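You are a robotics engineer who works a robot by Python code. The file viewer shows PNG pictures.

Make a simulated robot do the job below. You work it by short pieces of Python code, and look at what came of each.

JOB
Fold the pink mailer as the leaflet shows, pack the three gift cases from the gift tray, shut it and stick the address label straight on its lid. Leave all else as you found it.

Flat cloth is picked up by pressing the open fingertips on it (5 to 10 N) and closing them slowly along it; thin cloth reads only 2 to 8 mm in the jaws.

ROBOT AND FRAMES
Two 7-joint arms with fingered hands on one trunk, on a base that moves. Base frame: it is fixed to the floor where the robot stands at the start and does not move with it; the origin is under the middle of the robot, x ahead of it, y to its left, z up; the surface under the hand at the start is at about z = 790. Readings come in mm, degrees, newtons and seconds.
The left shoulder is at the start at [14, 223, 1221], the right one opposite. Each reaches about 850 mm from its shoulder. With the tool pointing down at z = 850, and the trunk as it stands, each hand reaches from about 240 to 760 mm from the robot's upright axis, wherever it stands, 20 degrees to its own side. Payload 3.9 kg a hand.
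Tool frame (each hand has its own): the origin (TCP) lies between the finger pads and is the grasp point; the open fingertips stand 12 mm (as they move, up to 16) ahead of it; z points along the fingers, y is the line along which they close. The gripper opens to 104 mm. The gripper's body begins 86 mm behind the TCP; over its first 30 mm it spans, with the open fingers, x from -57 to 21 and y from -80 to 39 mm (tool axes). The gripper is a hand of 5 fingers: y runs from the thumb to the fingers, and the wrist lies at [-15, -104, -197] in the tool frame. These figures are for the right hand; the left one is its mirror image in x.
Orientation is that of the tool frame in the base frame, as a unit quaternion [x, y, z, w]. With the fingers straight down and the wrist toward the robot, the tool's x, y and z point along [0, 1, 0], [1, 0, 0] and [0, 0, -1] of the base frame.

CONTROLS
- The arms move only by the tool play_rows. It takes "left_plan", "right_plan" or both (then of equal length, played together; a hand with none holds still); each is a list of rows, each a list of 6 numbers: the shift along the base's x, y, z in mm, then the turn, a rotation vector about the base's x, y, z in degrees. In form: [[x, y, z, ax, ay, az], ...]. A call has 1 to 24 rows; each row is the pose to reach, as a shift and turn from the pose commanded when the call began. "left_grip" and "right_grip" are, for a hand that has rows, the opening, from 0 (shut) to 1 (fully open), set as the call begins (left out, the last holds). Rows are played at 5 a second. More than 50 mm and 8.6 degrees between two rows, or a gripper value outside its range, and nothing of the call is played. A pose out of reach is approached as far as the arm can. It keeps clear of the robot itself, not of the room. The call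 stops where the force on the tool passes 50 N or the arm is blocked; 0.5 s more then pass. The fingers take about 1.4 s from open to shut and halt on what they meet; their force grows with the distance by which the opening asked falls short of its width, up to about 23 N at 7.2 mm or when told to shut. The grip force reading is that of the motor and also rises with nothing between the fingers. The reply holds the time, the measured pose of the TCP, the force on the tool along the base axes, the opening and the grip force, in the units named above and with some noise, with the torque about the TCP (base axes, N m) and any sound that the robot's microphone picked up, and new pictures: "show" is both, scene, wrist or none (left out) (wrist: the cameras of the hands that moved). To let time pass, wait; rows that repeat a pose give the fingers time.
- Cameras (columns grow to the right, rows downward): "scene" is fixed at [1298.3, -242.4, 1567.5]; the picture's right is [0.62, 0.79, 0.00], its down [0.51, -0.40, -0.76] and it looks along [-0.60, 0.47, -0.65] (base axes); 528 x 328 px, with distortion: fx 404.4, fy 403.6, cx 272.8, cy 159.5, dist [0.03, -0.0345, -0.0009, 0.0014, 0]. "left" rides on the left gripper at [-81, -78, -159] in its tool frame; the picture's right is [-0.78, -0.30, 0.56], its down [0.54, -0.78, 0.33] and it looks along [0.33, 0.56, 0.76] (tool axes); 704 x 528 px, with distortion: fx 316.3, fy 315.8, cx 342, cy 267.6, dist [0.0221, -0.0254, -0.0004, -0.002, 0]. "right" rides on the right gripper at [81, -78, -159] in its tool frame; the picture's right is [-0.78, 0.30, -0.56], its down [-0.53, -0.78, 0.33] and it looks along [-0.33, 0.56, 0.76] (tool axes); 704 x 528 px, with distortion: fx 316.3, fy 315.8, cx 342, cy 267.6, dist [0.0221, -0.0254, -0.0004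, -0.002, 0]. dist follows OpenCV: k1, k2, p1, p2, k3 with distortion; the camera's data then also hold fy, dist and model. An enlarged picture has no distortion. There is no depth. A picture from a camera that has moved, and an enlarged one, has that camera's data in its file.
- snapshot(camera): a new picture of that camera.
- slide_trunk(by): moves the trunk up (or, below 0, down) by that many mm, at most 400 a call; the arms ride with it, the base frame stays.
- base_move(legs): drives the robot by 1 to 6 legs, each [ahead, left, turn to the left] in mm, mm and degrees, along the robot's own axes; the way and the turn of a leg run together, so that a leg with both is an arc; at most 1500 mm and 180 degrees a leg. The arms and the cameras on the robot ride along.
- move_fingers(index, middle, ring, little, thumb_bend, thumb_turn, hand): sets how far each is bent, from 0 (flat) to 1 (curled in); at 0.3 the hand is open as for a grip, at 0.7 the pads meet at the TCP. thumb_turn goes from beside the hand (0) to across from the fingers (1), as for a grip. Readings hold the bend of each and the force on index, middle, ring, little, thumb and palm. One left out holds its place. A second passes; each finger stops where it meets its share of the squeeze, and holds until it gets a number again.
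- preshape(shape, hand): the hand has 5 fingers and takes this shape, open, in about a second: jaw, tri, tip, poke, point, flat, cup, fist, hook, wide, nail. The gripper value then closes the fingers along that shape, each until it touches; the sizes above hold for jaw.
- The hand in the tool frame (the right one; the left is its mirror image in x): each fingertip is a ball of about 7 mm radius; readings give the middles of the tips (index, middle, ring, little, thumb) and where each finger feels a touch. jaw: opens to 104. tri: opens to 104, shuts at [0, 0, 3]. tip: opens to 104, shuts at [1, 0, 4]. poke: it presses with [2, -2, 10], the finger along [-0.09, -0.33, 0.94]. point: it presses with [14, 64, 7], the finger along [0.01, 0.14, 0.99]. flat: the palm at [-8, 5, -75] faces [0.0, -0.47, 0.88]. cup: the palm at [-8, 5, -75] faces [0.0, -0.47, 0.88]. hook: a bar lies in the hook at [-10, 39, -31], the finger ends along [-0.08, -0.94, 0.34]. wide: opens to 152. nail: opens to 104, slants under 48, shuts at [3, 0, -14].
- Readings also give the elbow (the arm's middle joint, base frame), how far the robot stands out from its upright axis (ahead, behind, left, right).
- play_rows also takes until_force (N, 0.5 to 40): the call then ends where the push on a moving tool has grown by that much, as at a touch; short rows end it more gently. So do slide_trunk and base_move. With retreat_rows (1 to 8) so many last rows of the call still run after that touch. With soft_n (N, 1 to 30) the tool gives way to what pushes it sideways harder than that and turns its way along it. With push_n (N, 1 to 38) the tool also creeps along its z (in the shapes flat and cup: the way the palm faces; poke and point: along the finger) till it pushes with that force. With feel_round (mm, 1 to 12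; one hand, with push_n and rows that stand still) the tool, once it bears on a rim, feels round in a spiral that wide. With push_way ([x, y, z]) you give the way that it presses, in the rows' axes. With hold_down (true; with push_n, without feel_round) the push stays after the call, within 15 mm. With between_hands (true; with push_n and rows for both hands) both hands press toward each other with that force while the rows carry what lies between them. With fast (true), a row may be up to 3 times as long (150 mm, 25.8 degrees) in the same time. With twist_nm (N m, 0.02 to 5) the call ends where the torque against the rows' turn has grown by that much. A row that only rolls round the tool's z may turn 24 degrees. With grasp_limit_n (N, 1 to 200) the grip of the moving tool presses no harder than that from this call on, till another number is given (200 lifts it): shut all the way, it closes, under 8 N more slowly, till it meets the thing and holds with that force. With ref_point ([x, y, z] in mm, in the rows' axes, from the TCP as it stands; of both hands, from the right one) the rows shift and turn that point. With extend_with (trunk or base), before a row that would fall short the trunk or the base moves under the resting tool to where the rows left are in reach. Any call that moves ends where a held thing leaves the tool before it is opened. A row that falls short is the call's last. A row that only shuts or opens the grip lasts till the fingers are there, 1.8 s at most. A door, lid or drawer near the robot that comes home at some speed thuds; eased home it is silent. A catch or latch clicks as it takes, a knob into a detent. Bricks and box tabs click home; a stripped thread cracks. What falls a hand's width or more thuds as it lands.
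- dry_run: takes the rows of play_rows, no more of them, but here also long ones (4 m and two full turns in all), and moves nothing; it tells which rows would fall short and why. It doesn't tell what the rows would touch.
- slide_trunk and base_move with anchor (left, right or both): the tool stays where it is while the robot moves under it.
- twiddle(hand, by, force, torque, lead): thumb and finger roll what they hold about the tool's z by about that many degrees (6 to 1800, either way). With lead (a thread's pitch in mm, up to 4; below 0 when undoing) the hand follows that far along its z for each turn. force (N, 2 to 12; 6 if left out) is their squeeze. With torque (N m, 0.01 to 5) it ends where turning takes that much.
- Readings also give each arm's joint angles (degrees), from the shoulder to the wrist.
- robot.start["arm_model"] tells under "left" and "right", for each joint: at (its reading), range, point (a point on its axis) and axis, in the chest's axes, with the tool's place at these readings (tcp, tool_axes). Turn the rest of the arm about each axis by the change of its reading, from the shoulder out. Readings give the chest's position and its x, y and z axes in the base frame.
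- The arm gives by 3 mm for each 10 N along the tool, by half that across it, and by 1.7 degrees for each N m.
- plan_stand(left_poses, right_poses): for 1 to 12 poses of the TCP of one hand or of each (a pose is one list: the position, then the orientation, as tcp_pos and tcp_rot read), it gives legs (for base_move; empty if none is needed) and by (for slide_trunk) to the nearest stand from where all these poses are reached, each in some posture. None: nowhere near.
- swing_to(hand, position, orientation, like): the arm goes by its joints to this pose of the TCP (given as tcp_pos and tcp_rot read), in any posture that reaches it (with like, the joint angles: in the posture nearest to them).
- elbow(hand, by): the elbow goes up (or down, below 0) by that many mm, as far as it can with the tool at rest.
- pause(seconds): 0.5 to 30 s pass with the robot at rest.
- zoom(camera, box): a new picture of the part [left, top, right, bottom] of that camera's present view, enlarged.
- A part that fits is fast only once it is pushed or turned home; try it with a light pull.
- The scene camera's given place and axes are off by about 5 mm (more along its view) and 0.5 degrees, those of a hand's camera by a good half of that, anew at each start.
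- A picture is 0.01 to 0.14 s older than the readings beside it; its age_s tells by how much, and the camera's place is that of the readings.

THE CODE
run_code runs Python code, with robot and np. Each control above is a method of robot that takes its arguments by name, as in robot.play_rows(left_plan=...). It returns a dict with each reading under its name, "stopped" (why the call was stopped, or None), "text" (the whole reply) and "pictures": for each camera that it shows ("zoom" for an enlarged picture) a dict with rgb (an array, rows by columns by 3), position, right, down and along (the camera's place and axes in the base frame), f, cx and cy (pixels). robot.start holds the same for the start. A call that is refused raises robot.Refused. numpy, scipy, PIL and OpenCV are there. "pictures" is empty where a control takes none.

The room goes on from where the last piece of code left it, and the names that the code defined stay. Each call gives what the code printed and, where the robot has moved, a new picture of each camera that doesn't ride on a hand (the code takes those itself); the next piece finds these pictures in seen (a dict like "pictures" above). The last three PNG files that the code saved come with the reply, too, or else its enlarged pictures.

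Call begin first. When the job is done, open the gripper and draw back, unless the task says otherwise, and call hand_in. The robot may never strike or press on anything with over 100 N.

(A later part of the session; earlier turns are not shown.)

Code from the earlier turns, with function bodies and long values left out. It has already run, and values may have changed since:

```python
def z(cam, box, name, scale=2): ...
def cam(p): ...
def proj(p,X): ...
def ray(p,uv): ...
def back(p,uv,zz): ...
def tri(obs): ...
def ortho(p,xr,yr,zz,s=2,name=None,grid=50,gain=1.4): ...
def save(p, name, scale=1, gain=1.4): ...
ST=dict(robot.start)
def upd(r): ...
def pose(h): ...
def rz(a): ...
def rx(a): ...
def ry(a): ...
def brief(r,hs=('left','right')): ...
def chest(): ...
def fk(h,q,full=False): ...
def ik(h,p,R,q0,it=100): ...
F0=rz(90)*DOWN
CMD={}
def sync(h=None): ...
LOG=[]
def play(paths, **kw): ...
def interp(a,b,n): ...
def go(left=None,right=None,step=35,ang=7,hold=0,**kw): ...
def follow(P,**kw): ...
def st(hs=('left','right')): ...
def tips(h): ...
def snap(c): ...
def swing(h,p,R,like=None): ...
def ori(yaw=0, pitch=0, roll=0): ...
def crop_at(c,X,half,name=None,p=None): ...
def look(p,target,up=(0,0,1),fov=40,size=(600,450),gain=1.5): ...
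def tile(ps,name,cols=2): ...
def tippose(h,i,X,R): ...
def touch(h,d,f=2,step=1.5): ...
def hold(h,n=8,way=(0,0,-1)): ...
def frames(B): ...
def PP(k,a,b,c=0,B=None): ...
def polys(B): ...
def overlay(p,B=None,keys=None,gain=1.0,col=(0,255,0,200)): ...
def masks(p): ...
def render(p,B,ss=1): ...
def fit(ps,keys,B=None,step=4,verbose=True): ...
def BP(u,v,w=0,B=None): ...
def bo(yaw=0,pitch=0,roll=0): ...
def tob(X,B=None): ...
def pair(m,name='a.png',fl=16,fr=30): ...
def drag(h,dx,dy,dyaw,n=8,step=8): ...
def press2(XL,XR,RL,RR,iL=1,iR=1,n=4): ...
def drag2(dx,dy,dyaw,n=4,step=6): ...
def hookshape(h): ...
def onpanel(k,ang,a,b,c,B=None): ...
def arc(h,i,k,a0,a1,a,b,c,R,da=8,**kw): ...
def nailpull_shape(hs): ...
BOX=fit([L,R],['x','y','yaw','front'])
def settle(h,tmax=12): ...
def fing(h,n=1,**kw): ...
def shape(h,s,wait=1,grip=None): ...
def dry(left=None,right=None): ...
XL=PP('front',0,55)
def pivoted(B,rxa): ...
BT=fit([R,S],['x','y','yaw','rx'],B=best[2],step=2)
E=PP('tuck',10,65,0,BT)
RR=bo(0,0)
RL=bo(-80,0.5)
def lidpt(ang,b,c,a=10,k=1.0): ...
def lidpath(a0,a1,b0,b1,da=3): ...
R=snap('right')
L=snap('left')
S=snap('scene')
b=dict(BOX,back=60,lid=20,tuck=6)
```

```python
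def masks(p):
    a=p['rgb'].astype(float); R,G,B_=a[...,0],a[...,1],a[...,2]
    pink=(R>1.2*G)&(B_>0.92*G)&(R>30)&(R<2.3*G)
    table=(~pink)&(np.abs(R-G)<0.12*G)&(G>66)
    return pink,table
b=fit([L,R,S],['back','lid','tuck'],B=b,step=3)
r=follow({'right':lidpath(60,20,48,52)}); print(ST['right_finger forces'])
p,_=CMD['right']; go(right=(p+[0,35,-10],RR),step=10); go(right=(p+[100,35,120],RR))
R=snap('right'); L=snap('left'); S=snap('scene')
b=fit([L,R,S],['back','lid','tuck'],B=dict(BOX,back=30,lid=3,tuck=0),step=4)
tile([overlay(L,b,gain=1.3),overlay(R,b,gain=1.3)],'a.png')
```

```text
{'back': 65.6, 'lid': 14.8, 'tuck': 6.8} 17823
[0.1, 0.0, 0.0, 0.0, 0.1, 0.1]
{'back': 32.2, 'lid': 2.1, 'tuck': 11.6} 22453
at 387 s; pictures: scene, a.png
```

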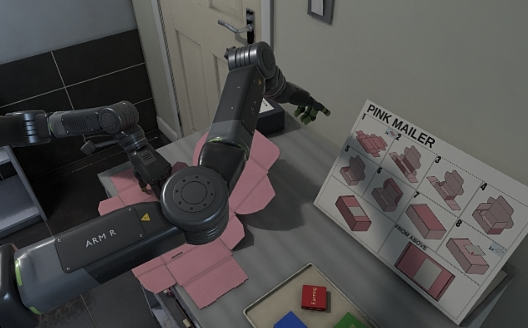

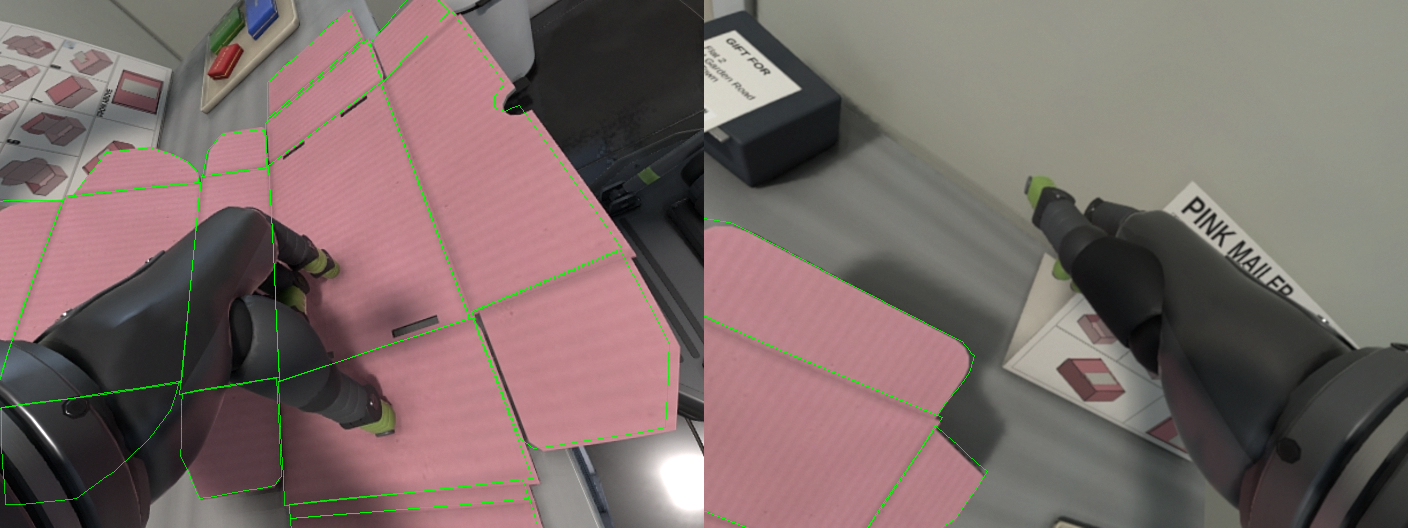

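```python
BOX.update(back=32,lid=3,tuck=3,front=15)
E=PP('tuck',10,65); print(E)
go(right=tippose('right',1,PP('tuck',10,100,20),RR))
go(right=tippose('right',1,PP('tuck',10,90,-28),RR),step=15)
go(right=tippose('right',1,PP('tuck',10,50,-22),RR),step=10)
go(right=tippose('right',1,PP('tuck',10,50,-10),RR),step=5); print(ST['right_finger forces'])
def lift(h,dz,step=12):
    sync(h); tgt=CMD[h][0]+[0,0,dz]
    for i in range(3):
        r=go(**{h:(tgt,None)},step=step)
        if not r['stopped']: break
lift('left',30)
upd(robot.play_rows(left_plan=[[0]*6]*4,left_grip=0.62)); settle('left'); print(ST['left_fingertips'])
RL=bo(-85,0)
go(left=(BP(-207,-8,35),RL))
go(left=(BP(-207,-8,22),RL),step=6)
r=touch('left',[0,0,-20],3); r=hold('left',16); st('left'); print(tob(tips('left'))[[0,4]])
def lidpt(ang,b,c,a=10):
    d=min(1,max(ang-A0,0)/28.)
    return PP('tuck',a,b,c,dict(BOX,back=ang,lid=BOX['lid']+19*d,tuck=BOX['tuck']+5*d))
A0=32
dry(right=lidpath(32,120,50,48,da=8))
```

```text
[623.6 256.3 943.2]
[0.0, 0.1, 0.2, 0.0, 0.0, 0.0]
STOP stopped in row 3 (left hand): the held thing left the tool; the commanded pose is now the measured one
[[0.2, 38.9, 4.5], [9.3, -3.8, -47.5], [24.5, -7.6, -54.6], [35.7, -8.5, -61.0], [0.6, -40.0, 3.3]]
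left: p=[407.7 -34.1 804.3] ypr=[-84.9   0.2   0.5] F=[-1.7 -1.9 16.8] op=66.7 ff=[11.6, 0.0, 0.0, 0.0, 4.7, 0.0] q=[ 43  58 -39 112  93 -74 -47] elb=[ 124 -272  954]
[[-168.1   -3.     8.2]
 [-245.8  -10.3    9.1]]
every row is in reach
right fingertips at the last pose, as now bent (base frame): [[605.0, -138.0, 970.0], [624.0, -134.0, 964.0], [642.0, -140.0, 969.0], [666.0, -98.0, 986.0], [563.0, -121.0, 995.0]]
at 402 s; pictures: scene
```

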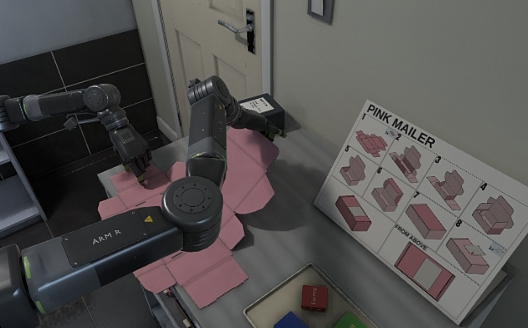

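```python
for a0,a1,b0,b1 in((32,60,50,48),(60,80,48,46),(80,100,46,46)):
    r=follow({'right':lidpath(a0,a1,b0,b1)}); print(a1,tob(tips('right')[1]),ST['right_finger forces'],ST['right_contact_force'],ST['left_contact_force'])
R=snap('right'); L=snap('left'); S=snap('scene'); b=dict(BOX,back=100,lid=22,tuck=8)
tile([overlay(L,b,gain=1.3),overlay(R,b,gain=1.3)],'a.png')
```

```text
60 [  9.5 131.4 235.7] [0.0, 0.0, 0.7, 0.0, 0.0, 0.0] [0.8, 0.1, -0.2] [-0.7, -0.5, 16.4]
80 [ 10.3  47.4 242.4] [0.0, 0.1, 0.7, 0.0, 0.0, 0.0] [0.0, 0.2, 0.3] [0.7, -1.4, 16.0]
100 [  9.8 -32.6 220.9] [0.0, 0.0, 0.7, 0.0, 0.0, 0.0] [0.1, 0.8, 1.1] [-1.4, -0.3, 15.7]
at 409 s; pictures: scene, a.png
```

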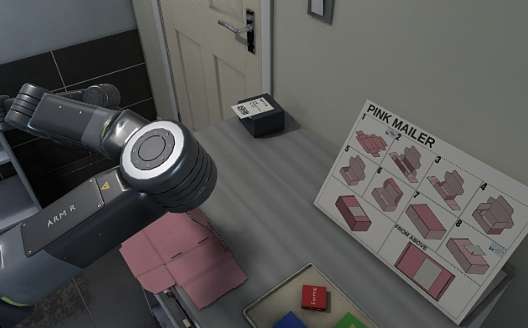

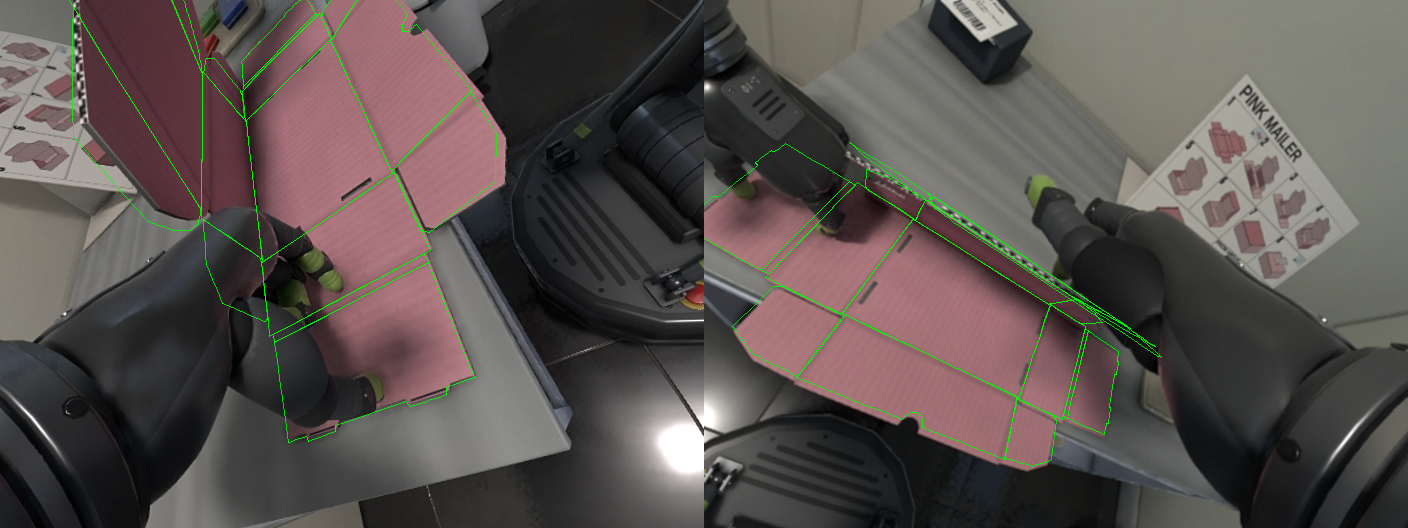

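```python
r=follow({'right':lidpath(100,109,46,46)+lidpath(108,109,46,46)*2}); print(ST['right_finger forces'])
R=snap('right'); L=snap('left'); b=fit([L,R],['back','lid'],B=dict(BOX,back=112,lid=17,tuck=7),step=3)
r=follow({'right':lidpath(109,62,46,46)}); print(ST['right_finger forces'])
p,_=CMD['right']; go(right=(p+[0,0,50],RR),step=15)
go(right=([850,-60,1000],ori(35,10)))
R=snap('right'); L=snap('left'); S=snap('scene')
BOX=fit([L,R,S],['back','lid','tuck','front'],B=dict(BOX,back=85,lid=0,tuck=0),step=3)
tile([overlay(L,gain=1.3),overlay(R,gain=1.3)],'a.png')
```

```text
[0.0, 0.1, 0.6, 0.0, 0.0, 0.1]
{'back': 115.7, 'lid': 14.6} 14763
[0.0, 0.0, 0.1, 0.1, 0.0, 0.1]
{'back': 78.5, 'lid': 2.5, 'tuck': 8.5, 'front': 4.3} 11924
at 417 s; pictures: scene, a.png
```

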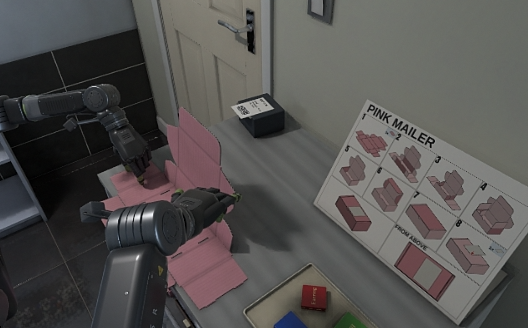

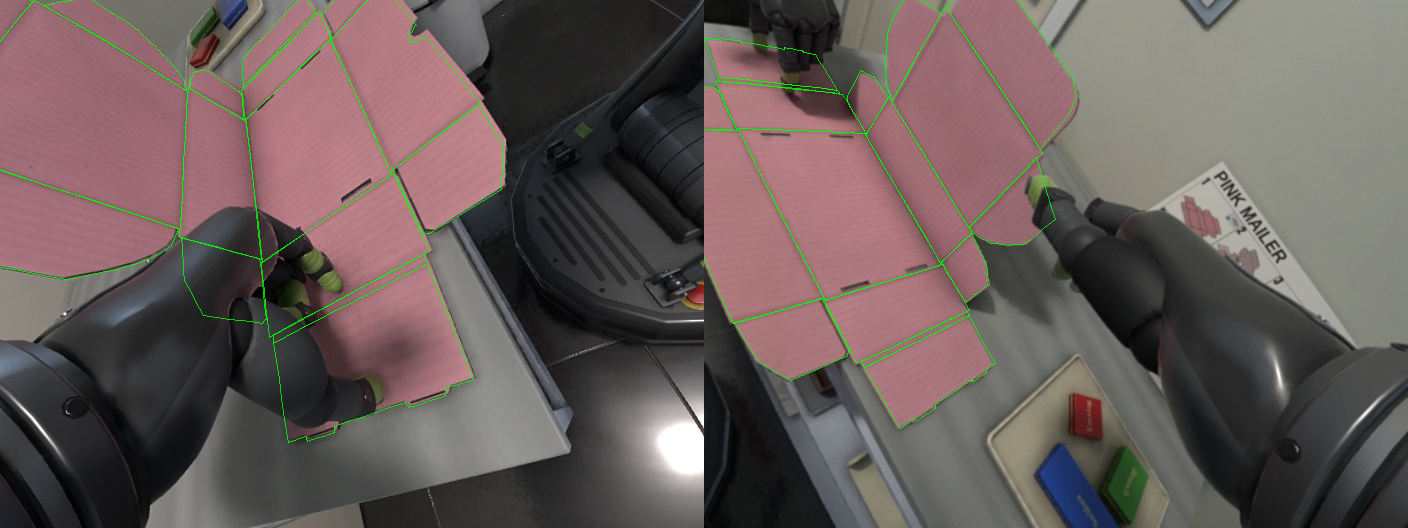

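```python
BOX=fit([L,R],['x','y','yaw','back','lid','front'],B=dict(BOX,tuck=2,front=10),step=2)
upd(robot.pause(seconds=20))
R=snap('right'); L=snap('left')
b=fit([L,R],['x','y','yaw','back','lid','front'],step=2)
q=crop_at('right',BP(60,30,40),130); overlay(q,b,gain=1.4).save('a.png')
```

```text
{'x': 614.7, 'y': -31.0, 'yaw': -0.3, 'back': 75.8, 'lid': 5.3, 'front': 11.1} 4910
{'x': 614.8, 'y': -30.6, 'yaw': -0.3, 'back': 75.2, 'lid': 6.1, 'front': 7.8} 5142
at 437 s; pictures: scene, a.png
```

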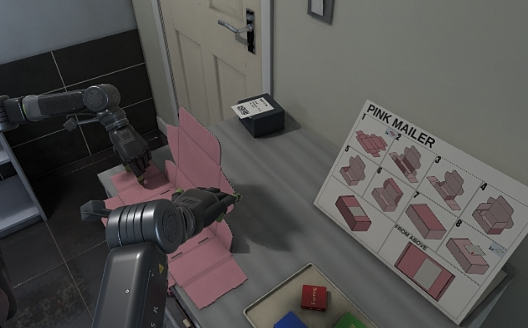

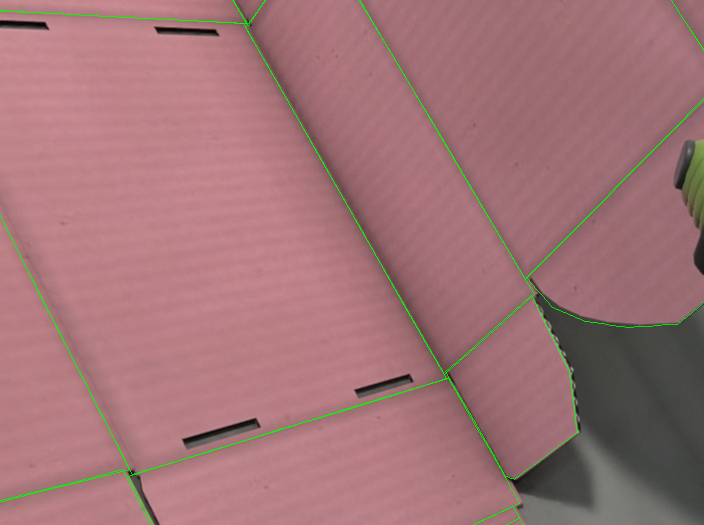

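```python
BOX=b
def lidpt(ang,b,c,a=10):
    d=min(1,max(ang-A0,0)/33.)
    return PP('tuck',a,b,c,dict(BOX,y=-28,back=ang,lid=5+17*d,tuck=2+6*d))
A0=75
def pull_lid(top,start=72):
    go(right=tippose('right',1,lidpt(start-6,110,-15),RR))
    go(right=tippose('right',1,lidpt(start-6,46,-15),RR),step=15)
    r=follow({'right':lidpath(start-6,top,46,46)+lidpath(top-1,top,46,46)*2}); print(ST['right_finger forces'],ST['left_contact_force'],ST['left_finger forces'])
    L=snap('left'); R=snap('right'); b=fit([L,R],['back','lid'],B=dict(BOX,back=top+4,lid=17,tuck=7),step=3); tile([overlay(L,b,gain=1.3),overlay(R,b,gain=1.3)],'b.png')
    r=follow({'right':lidpath(top,start+3,46,46)}); print(ST['right_finger forces'])
    p,_=CMD['right']; go(right=(p+[0,0,50],RR),step=15)
    go(right=([850,-60,1000],ori(35,10)))
pull_lid(123)
R=snap('right'); L=snap('left')
BOX=fit([L,R],['x','y','yaw','back','lid','front'],B=dict(BOX,back=87),step=2)
tile([overlay(L,gain=1.3),overlay(R,gain=1.3)],'a.png')
```

```text
[0.0, 0.9, 0.1, 0.0, 0.0, 0.0] [-1.0, 0.3, 16.7] [6.6, 0.0, 0.0, 0.1, 9.7, 0.0]
{'back': 126.4, 'lid': 17.7} 13568
[0.1, 0.0, 0.0, 0.1, 0.0, 0.1]
{'x': 614.2, 'y': -30.7, 'yaw': -0.4, 'back': 89.7, 'lid': 7.6, 'front': 6.4} 4130
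at 453 s; pictures: scene, b.png, a.png
```

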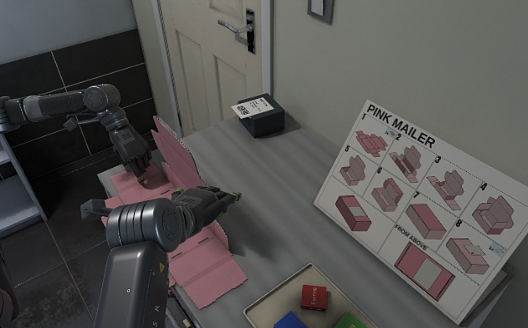

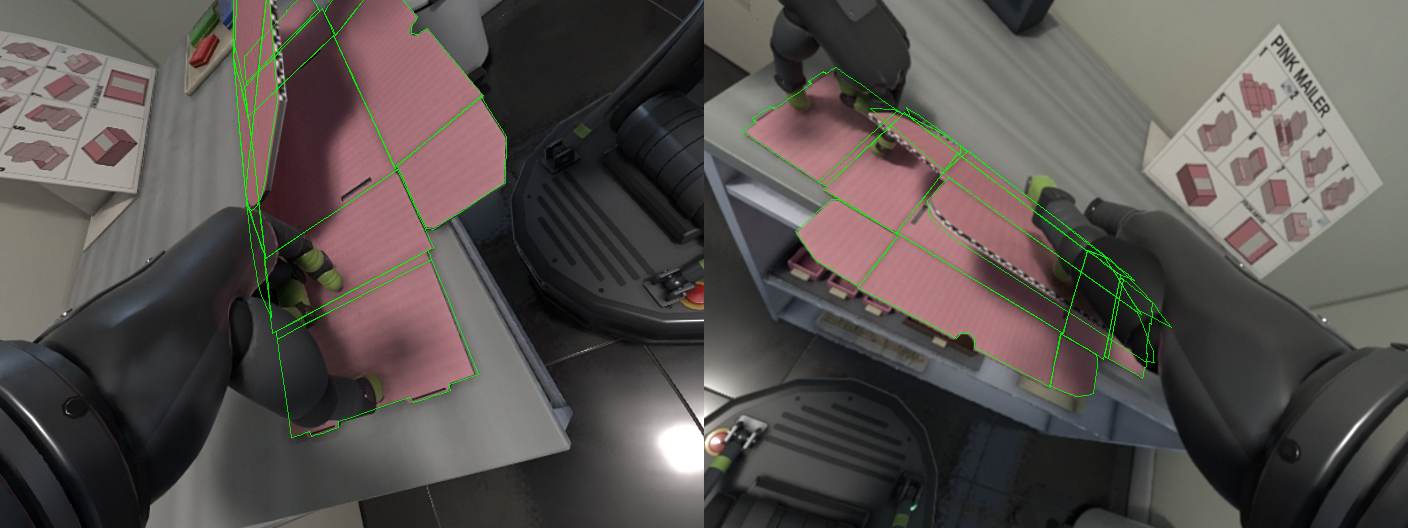

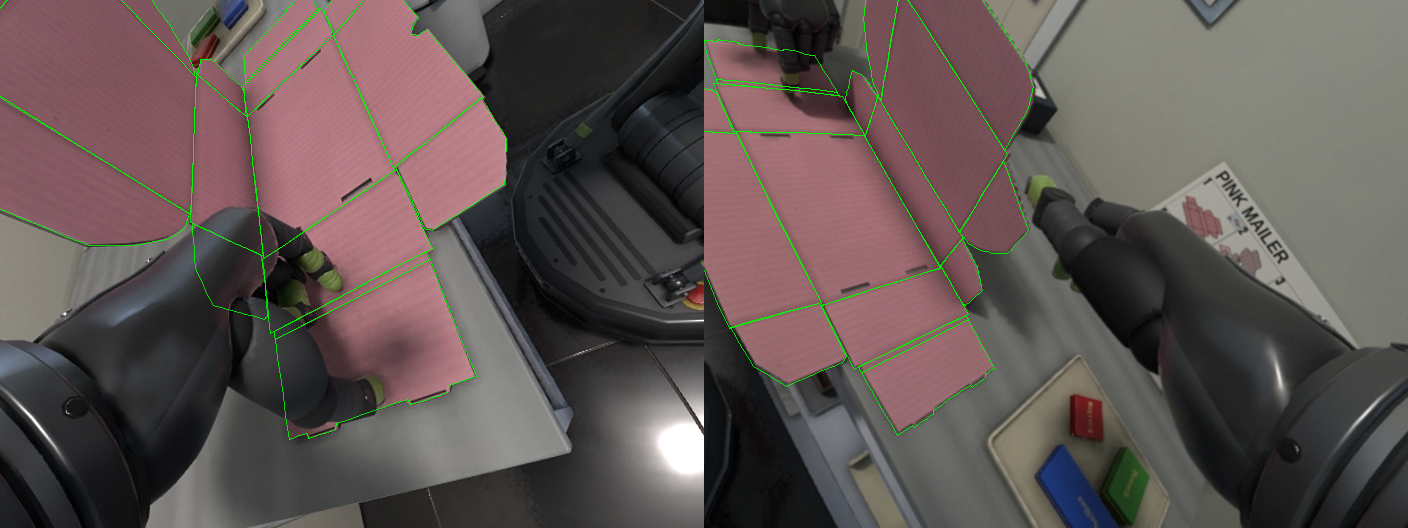

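```python
lift('left',40)
go(left=([430,-60,900],bo(-80,0)))
r=upd(robot.base_move(legs=[[-80,0,0]])); sync(); print(r['robot x, y, heading'],r['stopped'])
shape('left','jaw',grip=0.9); print(ST['left_fingertips'])
def hookshape(h,fingers=1.0):
    shape(h,'nail',grip=0.42)
    if fingers>0.5: fing(h,index=fingers)
    else: fing(h,index=fingers,middle=fingers,ring=fingers,little=fingers)
    print(ST[h+'_fingertips'])
hookshape('right')
R=snap('right'); L=snap('left')
BOX=fit([L,R],['x','y','yaw','back','lid','front'],step=2)
RL=bo(-90,-0.5)
go(left=(BP(-130,-5,100),RL)); go(left=(BP(-78,-2,35),RL),step=20)
r=touch('left',[0,0,-30],3); r=hold('left',26); st('left'); print(tob(tips('left')))
RR=bo(0,20)
go(right=tippose('right',4,BP(42,-170,60),RR))
go(right=tippose('right',4,PP('front',42,100,-17),RR),step=20)
go(right=tippose('right',4,PP('front',42,58,-17),RR),step=10); st('right'); print(tob(tips('right')))
R=snap('right'); L=snap('left');tile([overlay(L,gain=1.3),overlay(R,gain=1.3)],'a.png')
```

```text
[621.7, -522.1, 89.9] None
[[-5.6, 54.3, 4.1], [11.2, 54.4, 4.1], [26.8, 55.1, 0.5], [42.6, 54.3, -16.8], [-0.4, -55.1, 2.8]]
[[5.8, -5.1, -58.1], [-9.3, -4.3, -46.9], [-24.5, -7.0, -54.4], [-35.6, -8.2, -61.1], [1.2, -30.4, -15.5]]
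{'x': 613.7, 'y': -31.9, 'yaw': -0.3, 'back': 88.9, 'lid': 8.4, 'front': 7.4} 10773
left: p=[538.7 -31.7 803.4] ypr=[-90.1   1.2   0.7] F=[-2.5 -0.9 23.9] op=92.7 ff=[0.0, 19.2, 0.1, 0.0, 5.0, 0.0] q=[ 58  31 -48  92  84 -80 -45] elb=[ 240 -239  919]
[[ -20.6   -5.5    8.9]
 [ -22.6   11.     9.7]
 [ -20.    26.8   12.9]
 [ -21.2   42.4   30.4]
 [-130.3    0.     7.6]]
  >> right hand out of reach, approached as far as the arm can: row 2 (row 2: joint 4 at its end (1 is at the shoulder); short by 27.0 mm and 4.0 degrees)
  >> right hand out of reach, approached as far as the arm can: row 1 (row 1: joint 4 at its end (1 is at the shoulder); short by 16.0 mm and 2.0 degrees)
  >> right hand out of reach, approached as far as the arm can: row 1 (row 1: joint 4 at its end (1 is at the shoulder); short by 7.0 mm and 1.0 degrees)
Traceback (most recent call last):
  File "code49", line 20, in <module>
    go(right=tippose('right',4,PP('front',42,58,-17),RR),step=10); st('right'); print(tob(tips('right')))
    ~~^^^^^^^^^^^^^^^^^^^^^^^^^^^^^^^^^^^^^^^^^^^^^^^^^^^^^^^^^^^
  File "code9", line 33, in go
    return follow(P,**kw)
  File "code9", line 37, in follow
    r=play({h:P[h][i:i+24] for h in P},**kw)
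  File "code9", line 14, in play
    r=upd(robot.play_rows(**args)); LOG.append(r['text'])
          ~~~~~~~~~~~~~~~^^^^^^^^
Refused: row 1 steps farther than a row can; nothing moved
at 480 s; pictures: scene
```

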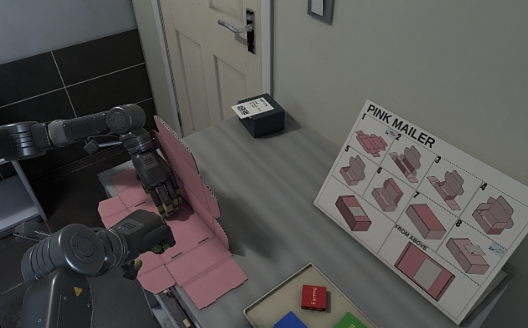

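```python
st(); print(CMD['right'][0],(CMD['right'][1]*F0.inv()).as_euler('ZXY',degrees=True)); print(tob(tips('right')[4])); print(LOG[-1][-900:])
print(tippose('right',4,PP('front',42,58,-17),RR)[0])
```

```text
left: p=[536.8 -31.7 803.5] ypr=[-90.2   1.1   0.6] F=[-6.4 -2.8 27.2] op=93.0 ff=[0.0, 19.5, 0.1, 0.0, 6.2, 0.1] q=[ 59  31 -48  92  84 -80 -46] elb=[ 240 -240  918]
right: p=[ 817.3 -140.   974.3] ypr=[29.2 11.7 -0.1] F=[0.  0.1 0.2] op=34.4 ff=[0.0, 0.0, 0.0, 0.1, 0.0, 0.0] q=[108  79 -86 144  72 -59  43] elb=[1162 -398 1106]
[ 817.3 -140.   974.3] [29.2 11.7 -0.1]
[ 219.3 -136.3  191.8]

right_moment: [0.02, 0.05, -0.02]
right_opening: 34.4
right_finger_force: 0.1
right_shape: fingers
right_bend: [1.0, 0.93, 0.95, 0.96, 0.41, 1.0]
right_finger forces: [0.0, 0.0, 0.0, 0.1, 0.0, 0.0]
right_fingertips: [[5.8, -5.1, -58.1], [-9.3, -4.3, -46.9], [-24.5, -7.0, -54.4], [-35.6, -8.2, -61.1], [1.2, -30.4, -15.5]]
right_joint angles: [108.4, 79.4, -86.3, 143.9, 72.2, -58.7, 43.3]
right_elbow: [1162.0, -398.5, 1105.8]
right hand out of reach, approached as far as the arm can: row 1 (row 1: joint 4 at its end (1 is at the shoulder); short by 7.0 mm and 1.0 degrees)
right joints allow a turn about the tool's z of: [0.0, -220.0]
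trunk travel left (down, up): [-208.0, 183.0]
robot x, y, heading: [621.7, -522.0, 89.9]
stands out: [554.0, 413.0, 461.0, 606.0]
chest position: [620.4, -517.5, 1092.7]
chest axes: [[0.0011, 0.9929, -0.1189], [-1.0, 0.0012, 0.0001], [0.0002, 0.1189, 0.9929]]
[ 656.4 -125.3  777.9]
at 480 s; pictures: none, as the robot has not moved
```

```python
_play0=play
class Short(Exception): pass
def play(paths,**kw):
    r=_play0(paths,**kw)
    if 'out of reach' in r['text']:
        sync(); raise Short('fell short')
    return r
go(right=([800,-130,900],ori(20,15)))
go(right=tippose('right',4,BP(80,-165,70),RR))
go(right=tippose('right',4,PP('front',42,100,-17),RR),step=20)
go(right=tippose('right',4,PP('front',42,58,-17),RR),step=10); st('right'); print(tob(tips('right')))
R=snap('right'); L=snap('left');tile([overlay(L,gain=1.3),overlay(R,gain=1.3)],'a.png')
```

```text
>> right hand out of reach, approached as far as the arm can: row 1 (row 1: joint 4 at its end (1 is at the shoulder); short by 22.0 mm and 3.0 degrees)
Traceback (most recent call last):
  File "code51", line 9, in <module>
    go(right=([800,-130,900],ori(20,15)))
    ~~^^^^^^^^^^^^^^^^^^^^^^^^^^^^^^^^^^^
  File "code9", line 33, in go
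    return follow(P,**kw)
  File "code9", line 37, in follow
    r=play({h:P[h][i:i+24] for h in P},**kw)
  File "code51", line 7, in play
    sync(); raise Short('fell short')
            ^^^^^^^^^^^^^^^^^^^^^^^^^
Short: fell short
at 481 s; pictures: scene
```

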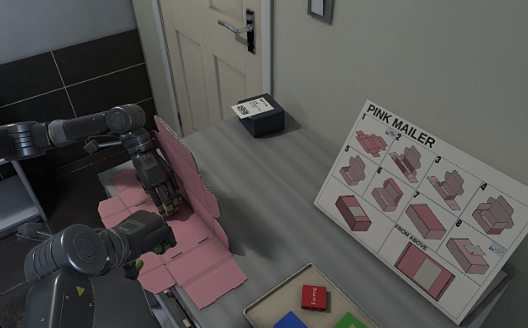

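```python
st('right')
W=[([820,-80,900],ori(25,10)),([740,-110,860],ori(10,15)),tippose('right',4,BP(70,-165,40),RR),tippose('right',4,PP('front',42,100,-17),RR)]
dry(right=W)
for w in W: go(right=w,step=25)
go(right=tippose('right',4,PP('front',42,58,-17),RR),step=10); st('right'); print(tob(tips('right')))
R=snap('right'); L=snap('left');tile([overlay(L,gain=1.3),overlay(R,gain=1.3)],'a.png')
```

```text
right: p=[ 814.2 -139.8  969.8] ypr=[29.2 11.7 -0.1] F=[0.3 0.1 0. ] op=34.4 ff=[0.0, 0.0, 0.0, 0.0, 0.1, 0.1] q=[108  79 -87 144  71 -58  44] elb=[1162 -396 1106]
right hand would fall short: row 3 (row 3: joint 4 at its end (1 is at the shoulder); short by 70.0 mm and 10.0 degrees; another posture of the arm reaches the last pose; with extend_with the robot looks for a place from which the rows are in reach)
right fingertips at the last pose, as now bent (base frame): [[652.0, -191.0, 837.0], [667.0, -186.0, 827.0], [683.0, -192.0, 834.0], [694.0, -195.0, 840.0], [656.0, -200.0, 788.0]]
  >> right hand out of reach, approached as far as the arm can: row 1 (row 1: joint 4 at its end (1 is at the shoulder); short by 10.0 mm and 1.0 degrees)
Traceback (most recent call last):
  File "code52", line 5, in <module>
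    for w in W: go(right=w,step=25)
                ~~^^^^^^^^^^^^^^^^^
  File "code9", line 33, in go
    return follow(P,**kw)
  File "code9", line 37, in follow
    r=play({h:P[h][i:i+24] for h in P},**kw)
  File "code51", line 7, in play
    sync(); raise Short('fell short')
            ^^^^^^^^^^^^^^^^^^^^^^^^^
Short: fell short
at 484 s; pictures: scene
```

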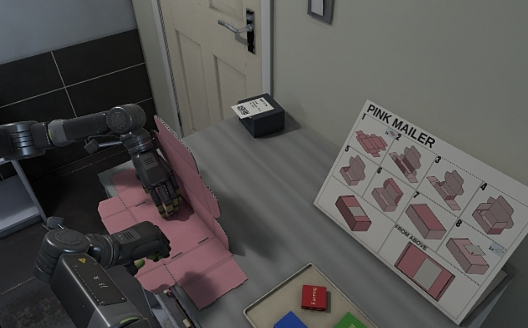

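```python
lift('left',15)
r=upd(robot.slide_trunk(by=125,anchor='both')); sync(); print(r['stopped'],r['chest position']); st()
R=snap('right'); L=snap('left')
BOX=fit([L,R],['x','y','yaw','back','lid'],step=2)
go(left=(BP(-78,-2,25),RL),step=10)
r=touch('left',[0,0,-22],3); r=hold('left',26); st('left')
W=[tippose('right',4,BP(70,-165,40),RR),tippose('right',4,PP('front',42,100,-17),RR)]
dry(right=W)
for w in W: go(right=w,step=25)
go(right=tippose('right',4,PP('front',42,58,-17),RR),step=10); st('right'); print(tob(tips('right')))
R=snap('right'); L=snap('left');tile([overlay(L,gain=1.3),overlay(R,gain=1.3)],'a.png')
```

```text
None [620.9, -545.3, 1215.8]
left: p=[538.5 -32.2 803.6] ypr=[-90.1   0.   -0.2] F=[1.4 1.7 4.4] op=93.8 ff=[0.0, 4.6, 0.0, 0.0, 0.1, 0.1] q=[ 48  25 -54  72  82 -70 -62] elb=[ 277 -274 1018]
right: p=[ 734.4 -114.3  853.8] ypr=[ 8.4 15.1  0. ] F=[ 0.4 -0.7 -0.3] op=34.7 ff=[0.1, 0.1, 0.1, 0.0, 0.0, 0.0] q=[  68   44 -109  126    0  -74   98] elb=[1059 -278 1115]
{'x': 612.6, 'y': -31.5, 'yaw': -0.3, 'back': 88.1, 'lid': 8.8} 14585
left: p=[534.3 -32.3 803.1] ypr=[-90.5   0.7   0.9] F=[-3.6 -1.6 21.7] op=92.3 ff=[0.2, 19.0, 0.0, 0.0, 3.1, 0.0] q=[ 47  25 -53  71  82 -70 -64] elb=[ 272 -279 1014]
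every row is in reach
right fingertips at the last pose, as now bent (base frame): [[648.0, -193.0, 838.0], [664.0, -189.0, 828.0], [679.0, -194.0, 834.0], [690.0, -198.0, 841.0], [654.0, -202.0, 789.0]]
right: p=[ 654.8 -126.1  780.6] ypr=[-0.2 20.5 -0.2] F=[-0.2  0.1  0.6] op=34.7 ff=[0.1, 0.0, 0.0, 0.0, 0.0, 0.1] q=[  54   23 -109  109  -11  -88  108] elb=[ 954 -260 1030]
[[  36.7 -119.5   41.7]
 [  51.9 -114.8   31.6]
 [  67.1 -120.    37.7]
 [  78.1 -123.4   43.6]
 [  41.5 -128.3   -7. ]]
at 497 s; pictures: scene, a.png
```

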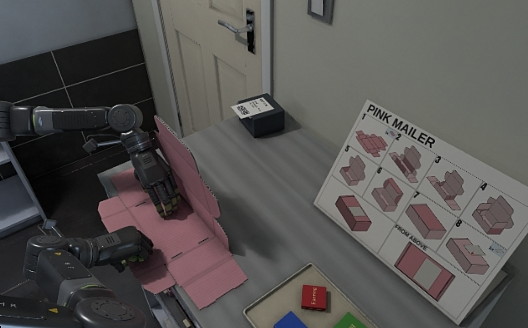

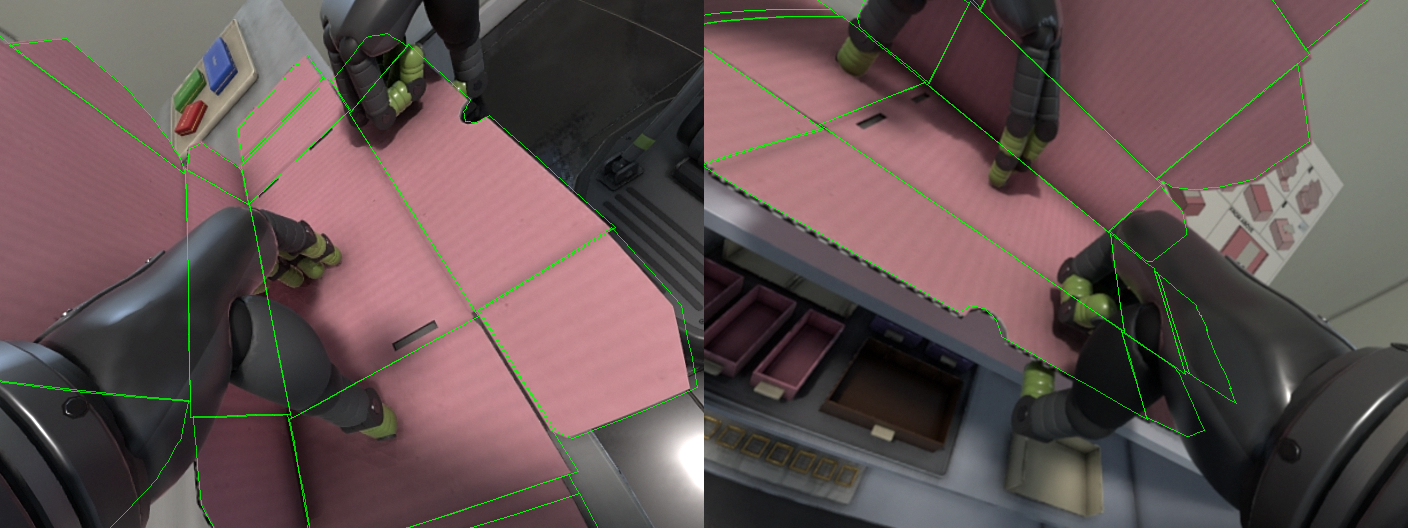

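```python
_play1=play
def play(paths,**kw):
    r=_play1(paths,**kw)
    for h in paths:
        if np.linalg.norm(ST[h+'_contact_force'])<1.6 and np.linalg.norm(pose(h)[0]-CMD[h][0])>2.6: sync(h)
    return r
def lift(h,dz,step=12):
    tgt=pose(h)[0]+[0,0,dz]
    for i in range(4):
        sync(h); r=go(**{h:(tgt,None)},step=step)
        if np.linalg.norm(pose(h)[0]-tgt)<3: break
prev=3
for a in (20,40,60,80,95):
    r=arc('right',4,'front',prev,a,42,58,-10,RR,da=5); prev=a
    print(a,tob(tips('right')[4]),ST['right_contact_force'],ST['right_finger forces'],ST['left_contact_force'],ST['left_finger forces'])
R=snap('right'); L=snap('left'); b=dict(BOX,front=95); tile([overlay(L,b,gain=1.3),overlay(R,b,gain=1.3)],'a.png')
```

```text
20 [  43.2 -125.1   10.6] [0.7, -0.3, -1.8] [0.0, 0.0, 0.0, 0.0, 1.4, 0.0] [-8.8, -4.4, 26.8] [0.1, 23.7, 0.0, 0.0, 3.5, 0.0]
40 [  41.4 -122.2   29.4] [-0.3, -1.0, -5.4] [0.0, 0.0, 0.0, 0.0, 4.2, 0.1] [-6.1, -2.6, 26.7] [0.0, 22.3, 0.0, 0.0, 3.8, 0.0]
60 [  43.5 -106.7   44.6] [0.5, -3.7, -2.9] [0.0, 0.0, 0.0, 0.0, 3.9, 0.1] [-2.8, -0.7, 24.6] [2.5, 16.8, 0.1, 0.0, 5.0, 0.1]
80 [ 41.9 -89.2  55.7] [-0.4, -3.1, -0.8] [0.0, 0.1, 0.0, 0.0, 3.6, 0.1] [-2.9, -1.7, 26.1] [5.0, 14.4, 0.0, 0.0, 6.9, 0.1]
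95 [ 41.8 -75.4  58.9] [-0.4, -3.4, -1.6] [0.1, 0.0, 0.0, 0.0, 3.8, 0.0] [-3.1, -0.7, 25.4] [2.3, 17.5, 0.0, 0.0, 5.7, 0.1]
at 506 s; pictures: scene, a.png
```

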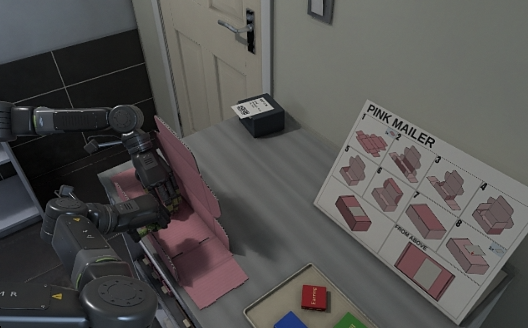

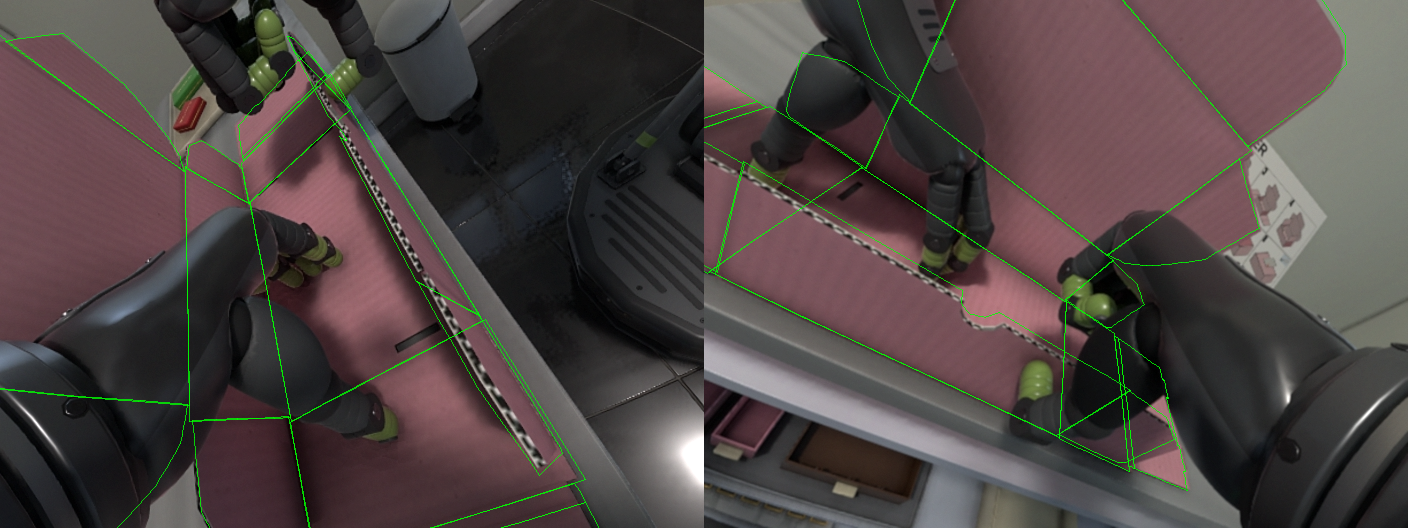

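```python
for a in (112,128):
    r=arc('right',4,'front',prev,a,42,58,-10,RR,da=5); prev=a
    print(a,tob(tips('right')[4]),ST['right_contact_force'],ST['right_finger forces'],ST['left_contact_force'],ST['left_finger forces'])
R=snap('right'); L=snap('left'); b=dict(BOX,front=125); tile([overlay(L,b,gain=1.3),overlay(R,b,gain=1.3)],'b.png')
r=arc('right',4,'front',prev,70,42,58,-10,RR,da=5)
R=snap('right'); L=snap('left'); b=dict(BOX,front=88); tile([overlay(L,b,gain=1.3),overlay(R,b,gain=1.3)],'a.png')
```

```text
112 [ 43.8 -57.   59.8] [0.5, -4.9, 0.5] [0.0, 0.1, 0.0, 0.0, 3.4, 0.0] [-2.2, -1.2, 25.1] [1.8, 18.4, 0.0, 0.0, 5.3, 0.1]
128 [ 42.  -41.1  53.1] [0.8, -4.6, 1.6] [0.0, 0.0, 0.1, 0.0, 5.8, 0.0] [-2.8, 0.1, 25.5] [1.4, 18.3, 0.0, 0.1, 6.2, 0.0]
at 513 s; pictures: scene, b.png, a.png
```

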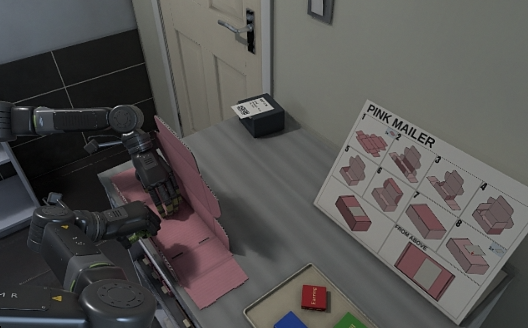

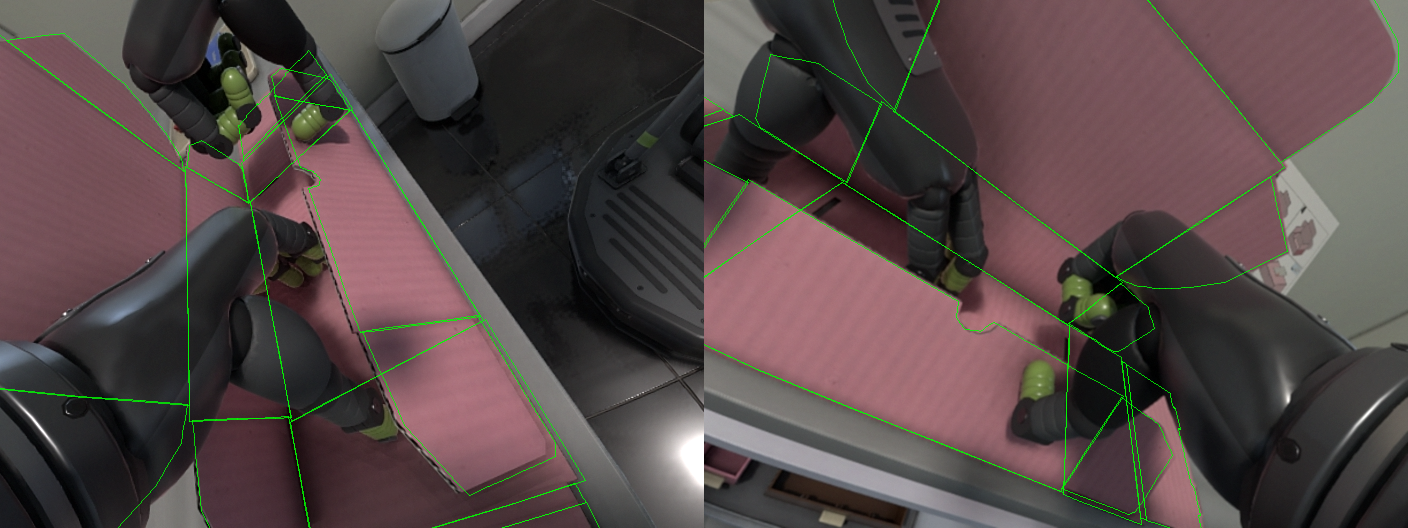

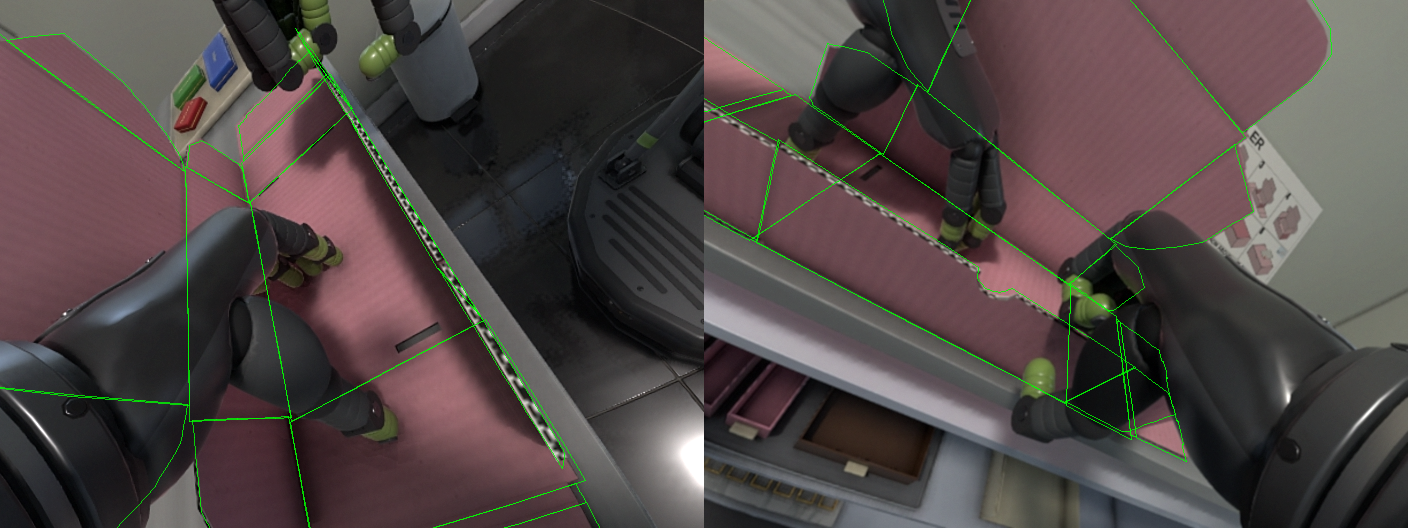

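```python
BOX['front']=88
go(right=tippose('right',4,BP(60,-125,95),RR),step=15)
go(right=([830,-120,930],ori(40,5)))
def longpoint(h):
    shape(h,'point'); fing(h,index=0); print(ST[h+'_fingertips'])
longpoint('right')
def earpath(h,k,a0,a1,y0,y1,pitch=-5,r=48,w=32,da=7,top=128):
    n=max(1,int(np.ceil(abs(a1-a0)/da))); P=[]
    for j in range(1,n+1):
        a=a0+(a1-a0)*j/n; R_=bo(y0+(y1-y0)*np.clip(a/top,0,1),pitch)
        P.append(tippose(h,0,onpanel(k,a,w,r,-8.5),R_))
    return P
P=earpath('right','ebr',-25,128,90,60,da=15)
pre=(P[0][0]+[60,10,40],P[0][1])
dry(right=[pre]+P); st('right')
```

```text
[[12.5, 95.8, -24.8], [-9.4, -6.8, -57.3], [-24.5, -9.6, -62.0], [-36.9, -9.7, -66.2], [18.2, 30.7, -26.4]]
right hand would fall short: row 1, 2 (row 1: the arm is stretched; short by 8.0 mm and 2.0 degrees; another posture of the arm reaches the last pose; with extend_with the robot looks for a place from which the rows are in reach)
right fingertips at the last pose, as now bent (base frame): [[694.0, -6.0, 825.0], [791.0, -37.0, 866.0], [801.0, -25.0, 871.0], [806.0, -15.0, 876.0], [747.0, -44.0, 833.0]]
right: p=[ 829.1 -118.9  931. ] ypr=[39.8  4.9 -0.1] F=[0.7 0.  0.3] op=50.6 ff=[0.0, 0.0, 0.1, 0.1, 0.0, 0.0] q=[  96   69 -118  124   57  -32   32] elb=[1144 -371 1223]
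at 524 s; pictures: scene
```

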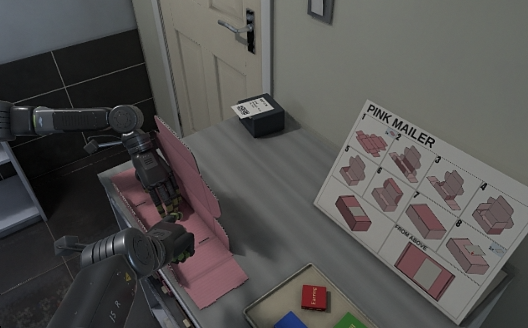

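```python
lift('left',30)
r=upd(robot.base_move(legs=[[70,0,0]],anchor='left')); sync(); print(r['robot x, y, heading'],r['stopped']); st()
R=snap('right'); L=snap('left')
BOX=fit([L,R],['x','y','yaw','back','lid'],step=2)
go(left=(BP(-88,-8,25),bo(-88,0)),step=10)
r=touch('left',[0,0,-22],3); r=hold('left',14); st('left')
P=earpath('right','ebr',-25,128,90,60,da=15)
pre=(P[0][0]+[60,10,40],P[0][1])
dry(right=[pre]+P)
```

```text
STOP stopped in row 3 (left hand): the held thing left the tool; the commanded pose is now the measured one
[623.5, -448.2, 90.0] None
left: p=[535.9 -31.3 830.7] ypr=[-90.6  -0.9   0.1] F=[-0.7  0.2  0.4] op=94.5 ff=[0.0, 0.0, 0.0, 0.0, 0.0, 0.0] q=[ 42  34 -53  94  78 -70 -49] elb=[ 230 -240 1013]
right: p=[829.1 -45.8 928.7] ypr=[39.7  4.6  0. ] F=[ 0.3 -0.1 -0.2] op=50.6 ff=[0.0, 0.0, 0.1, 0.0, 0.0, 0.1] q=[  96   69 -118  124   56  -32   32] elb=[1146 -302 1223]
{'x': 613.2, 'y': -29.2, 'yaw': -0.2, 'back': 88.3, 'lid': 7.3} 8958
left: p=[525.3 -37.1 802.8] ypr=[-88.4   1.    0.3] F=[-1.3 -2.8 12.1] op=93.7 ff=[0.0, 9.9, 0.0, 0.0, 2.3, 0.0] q=[ 37  35 -52  92  78 -66 -52] elb=[ 225 -260 1004]
every row is in reach
right fingertips at the last pose, as now bent (base frame): [[696.0, -7.0, 827.0], [794.0, -38.0, 867.0], [804.0, -26.0, 873.0], [809.0, -16.0, 877.0], [749.0, -45.0, 834.0]]
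at 533 s; pictures: scene
```

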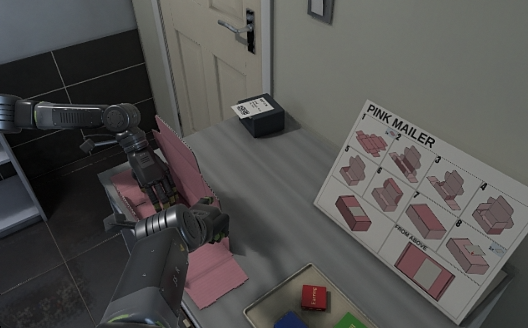

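```python
go(right=tippose('right',0,BP(235,40,110),bo(70,-5)))
go(right=tippose('right',0,BP(215,105,60),bo(90,-5)))
go(right=P[0] if False else earpath('right','ebr',-30,-20,90,60,da=15)[0],step=15); st('right')
prev=-20
for a in (10,40,70,95):
    r=follow({'right':earpath('right','ebr',prev,a,90,60)}); prev=a
    print(a,tob(tips('right')[0]),ST['right_contact_force'],ST['right_finger forces'])
R=snap('right'); L=snap('left'); b=dict(BOX,ebr=95); tile([overlay(L,b,gain=1.3),overlay(R,b,gain=1.3)],'a.png')
```

```text
right: p=[859.8  71.5 808.2] ypr=[89.9 -4.9 -0. ] F=[ 0.2 -0.3  0.8] op=50.6 ff=[0.0, 0.0, 0.0, 0.0, 0.1, 0.1] q=[  77   37 -106   58  130  -56  -88] elb=[1029 -172 1148]
10 [153.5  69.6  31.8] [0.5, -0.2, 0.3] [0.4, 0.0, 0.1, 0.1, 0.1, 0.0]
40 [149.2  50.   32. ] [2.8, 4.4, 1.1] [4.9, 0.0, 0.1, 0.1, 0.0, 0.0]
70 [129.1  23.8  33.2] [1.1, 0.7, -0.4] [1.3, 0.1, 0.0, 0.0, 0.0, 0.0]
95 [107.1  16.2  38.1] [0.4, 0.1, 0.2] [0.9, 0.1, 0.0, 0.0, 0.0, 0.1]
at 545 s; pictures: scene, a.png
```

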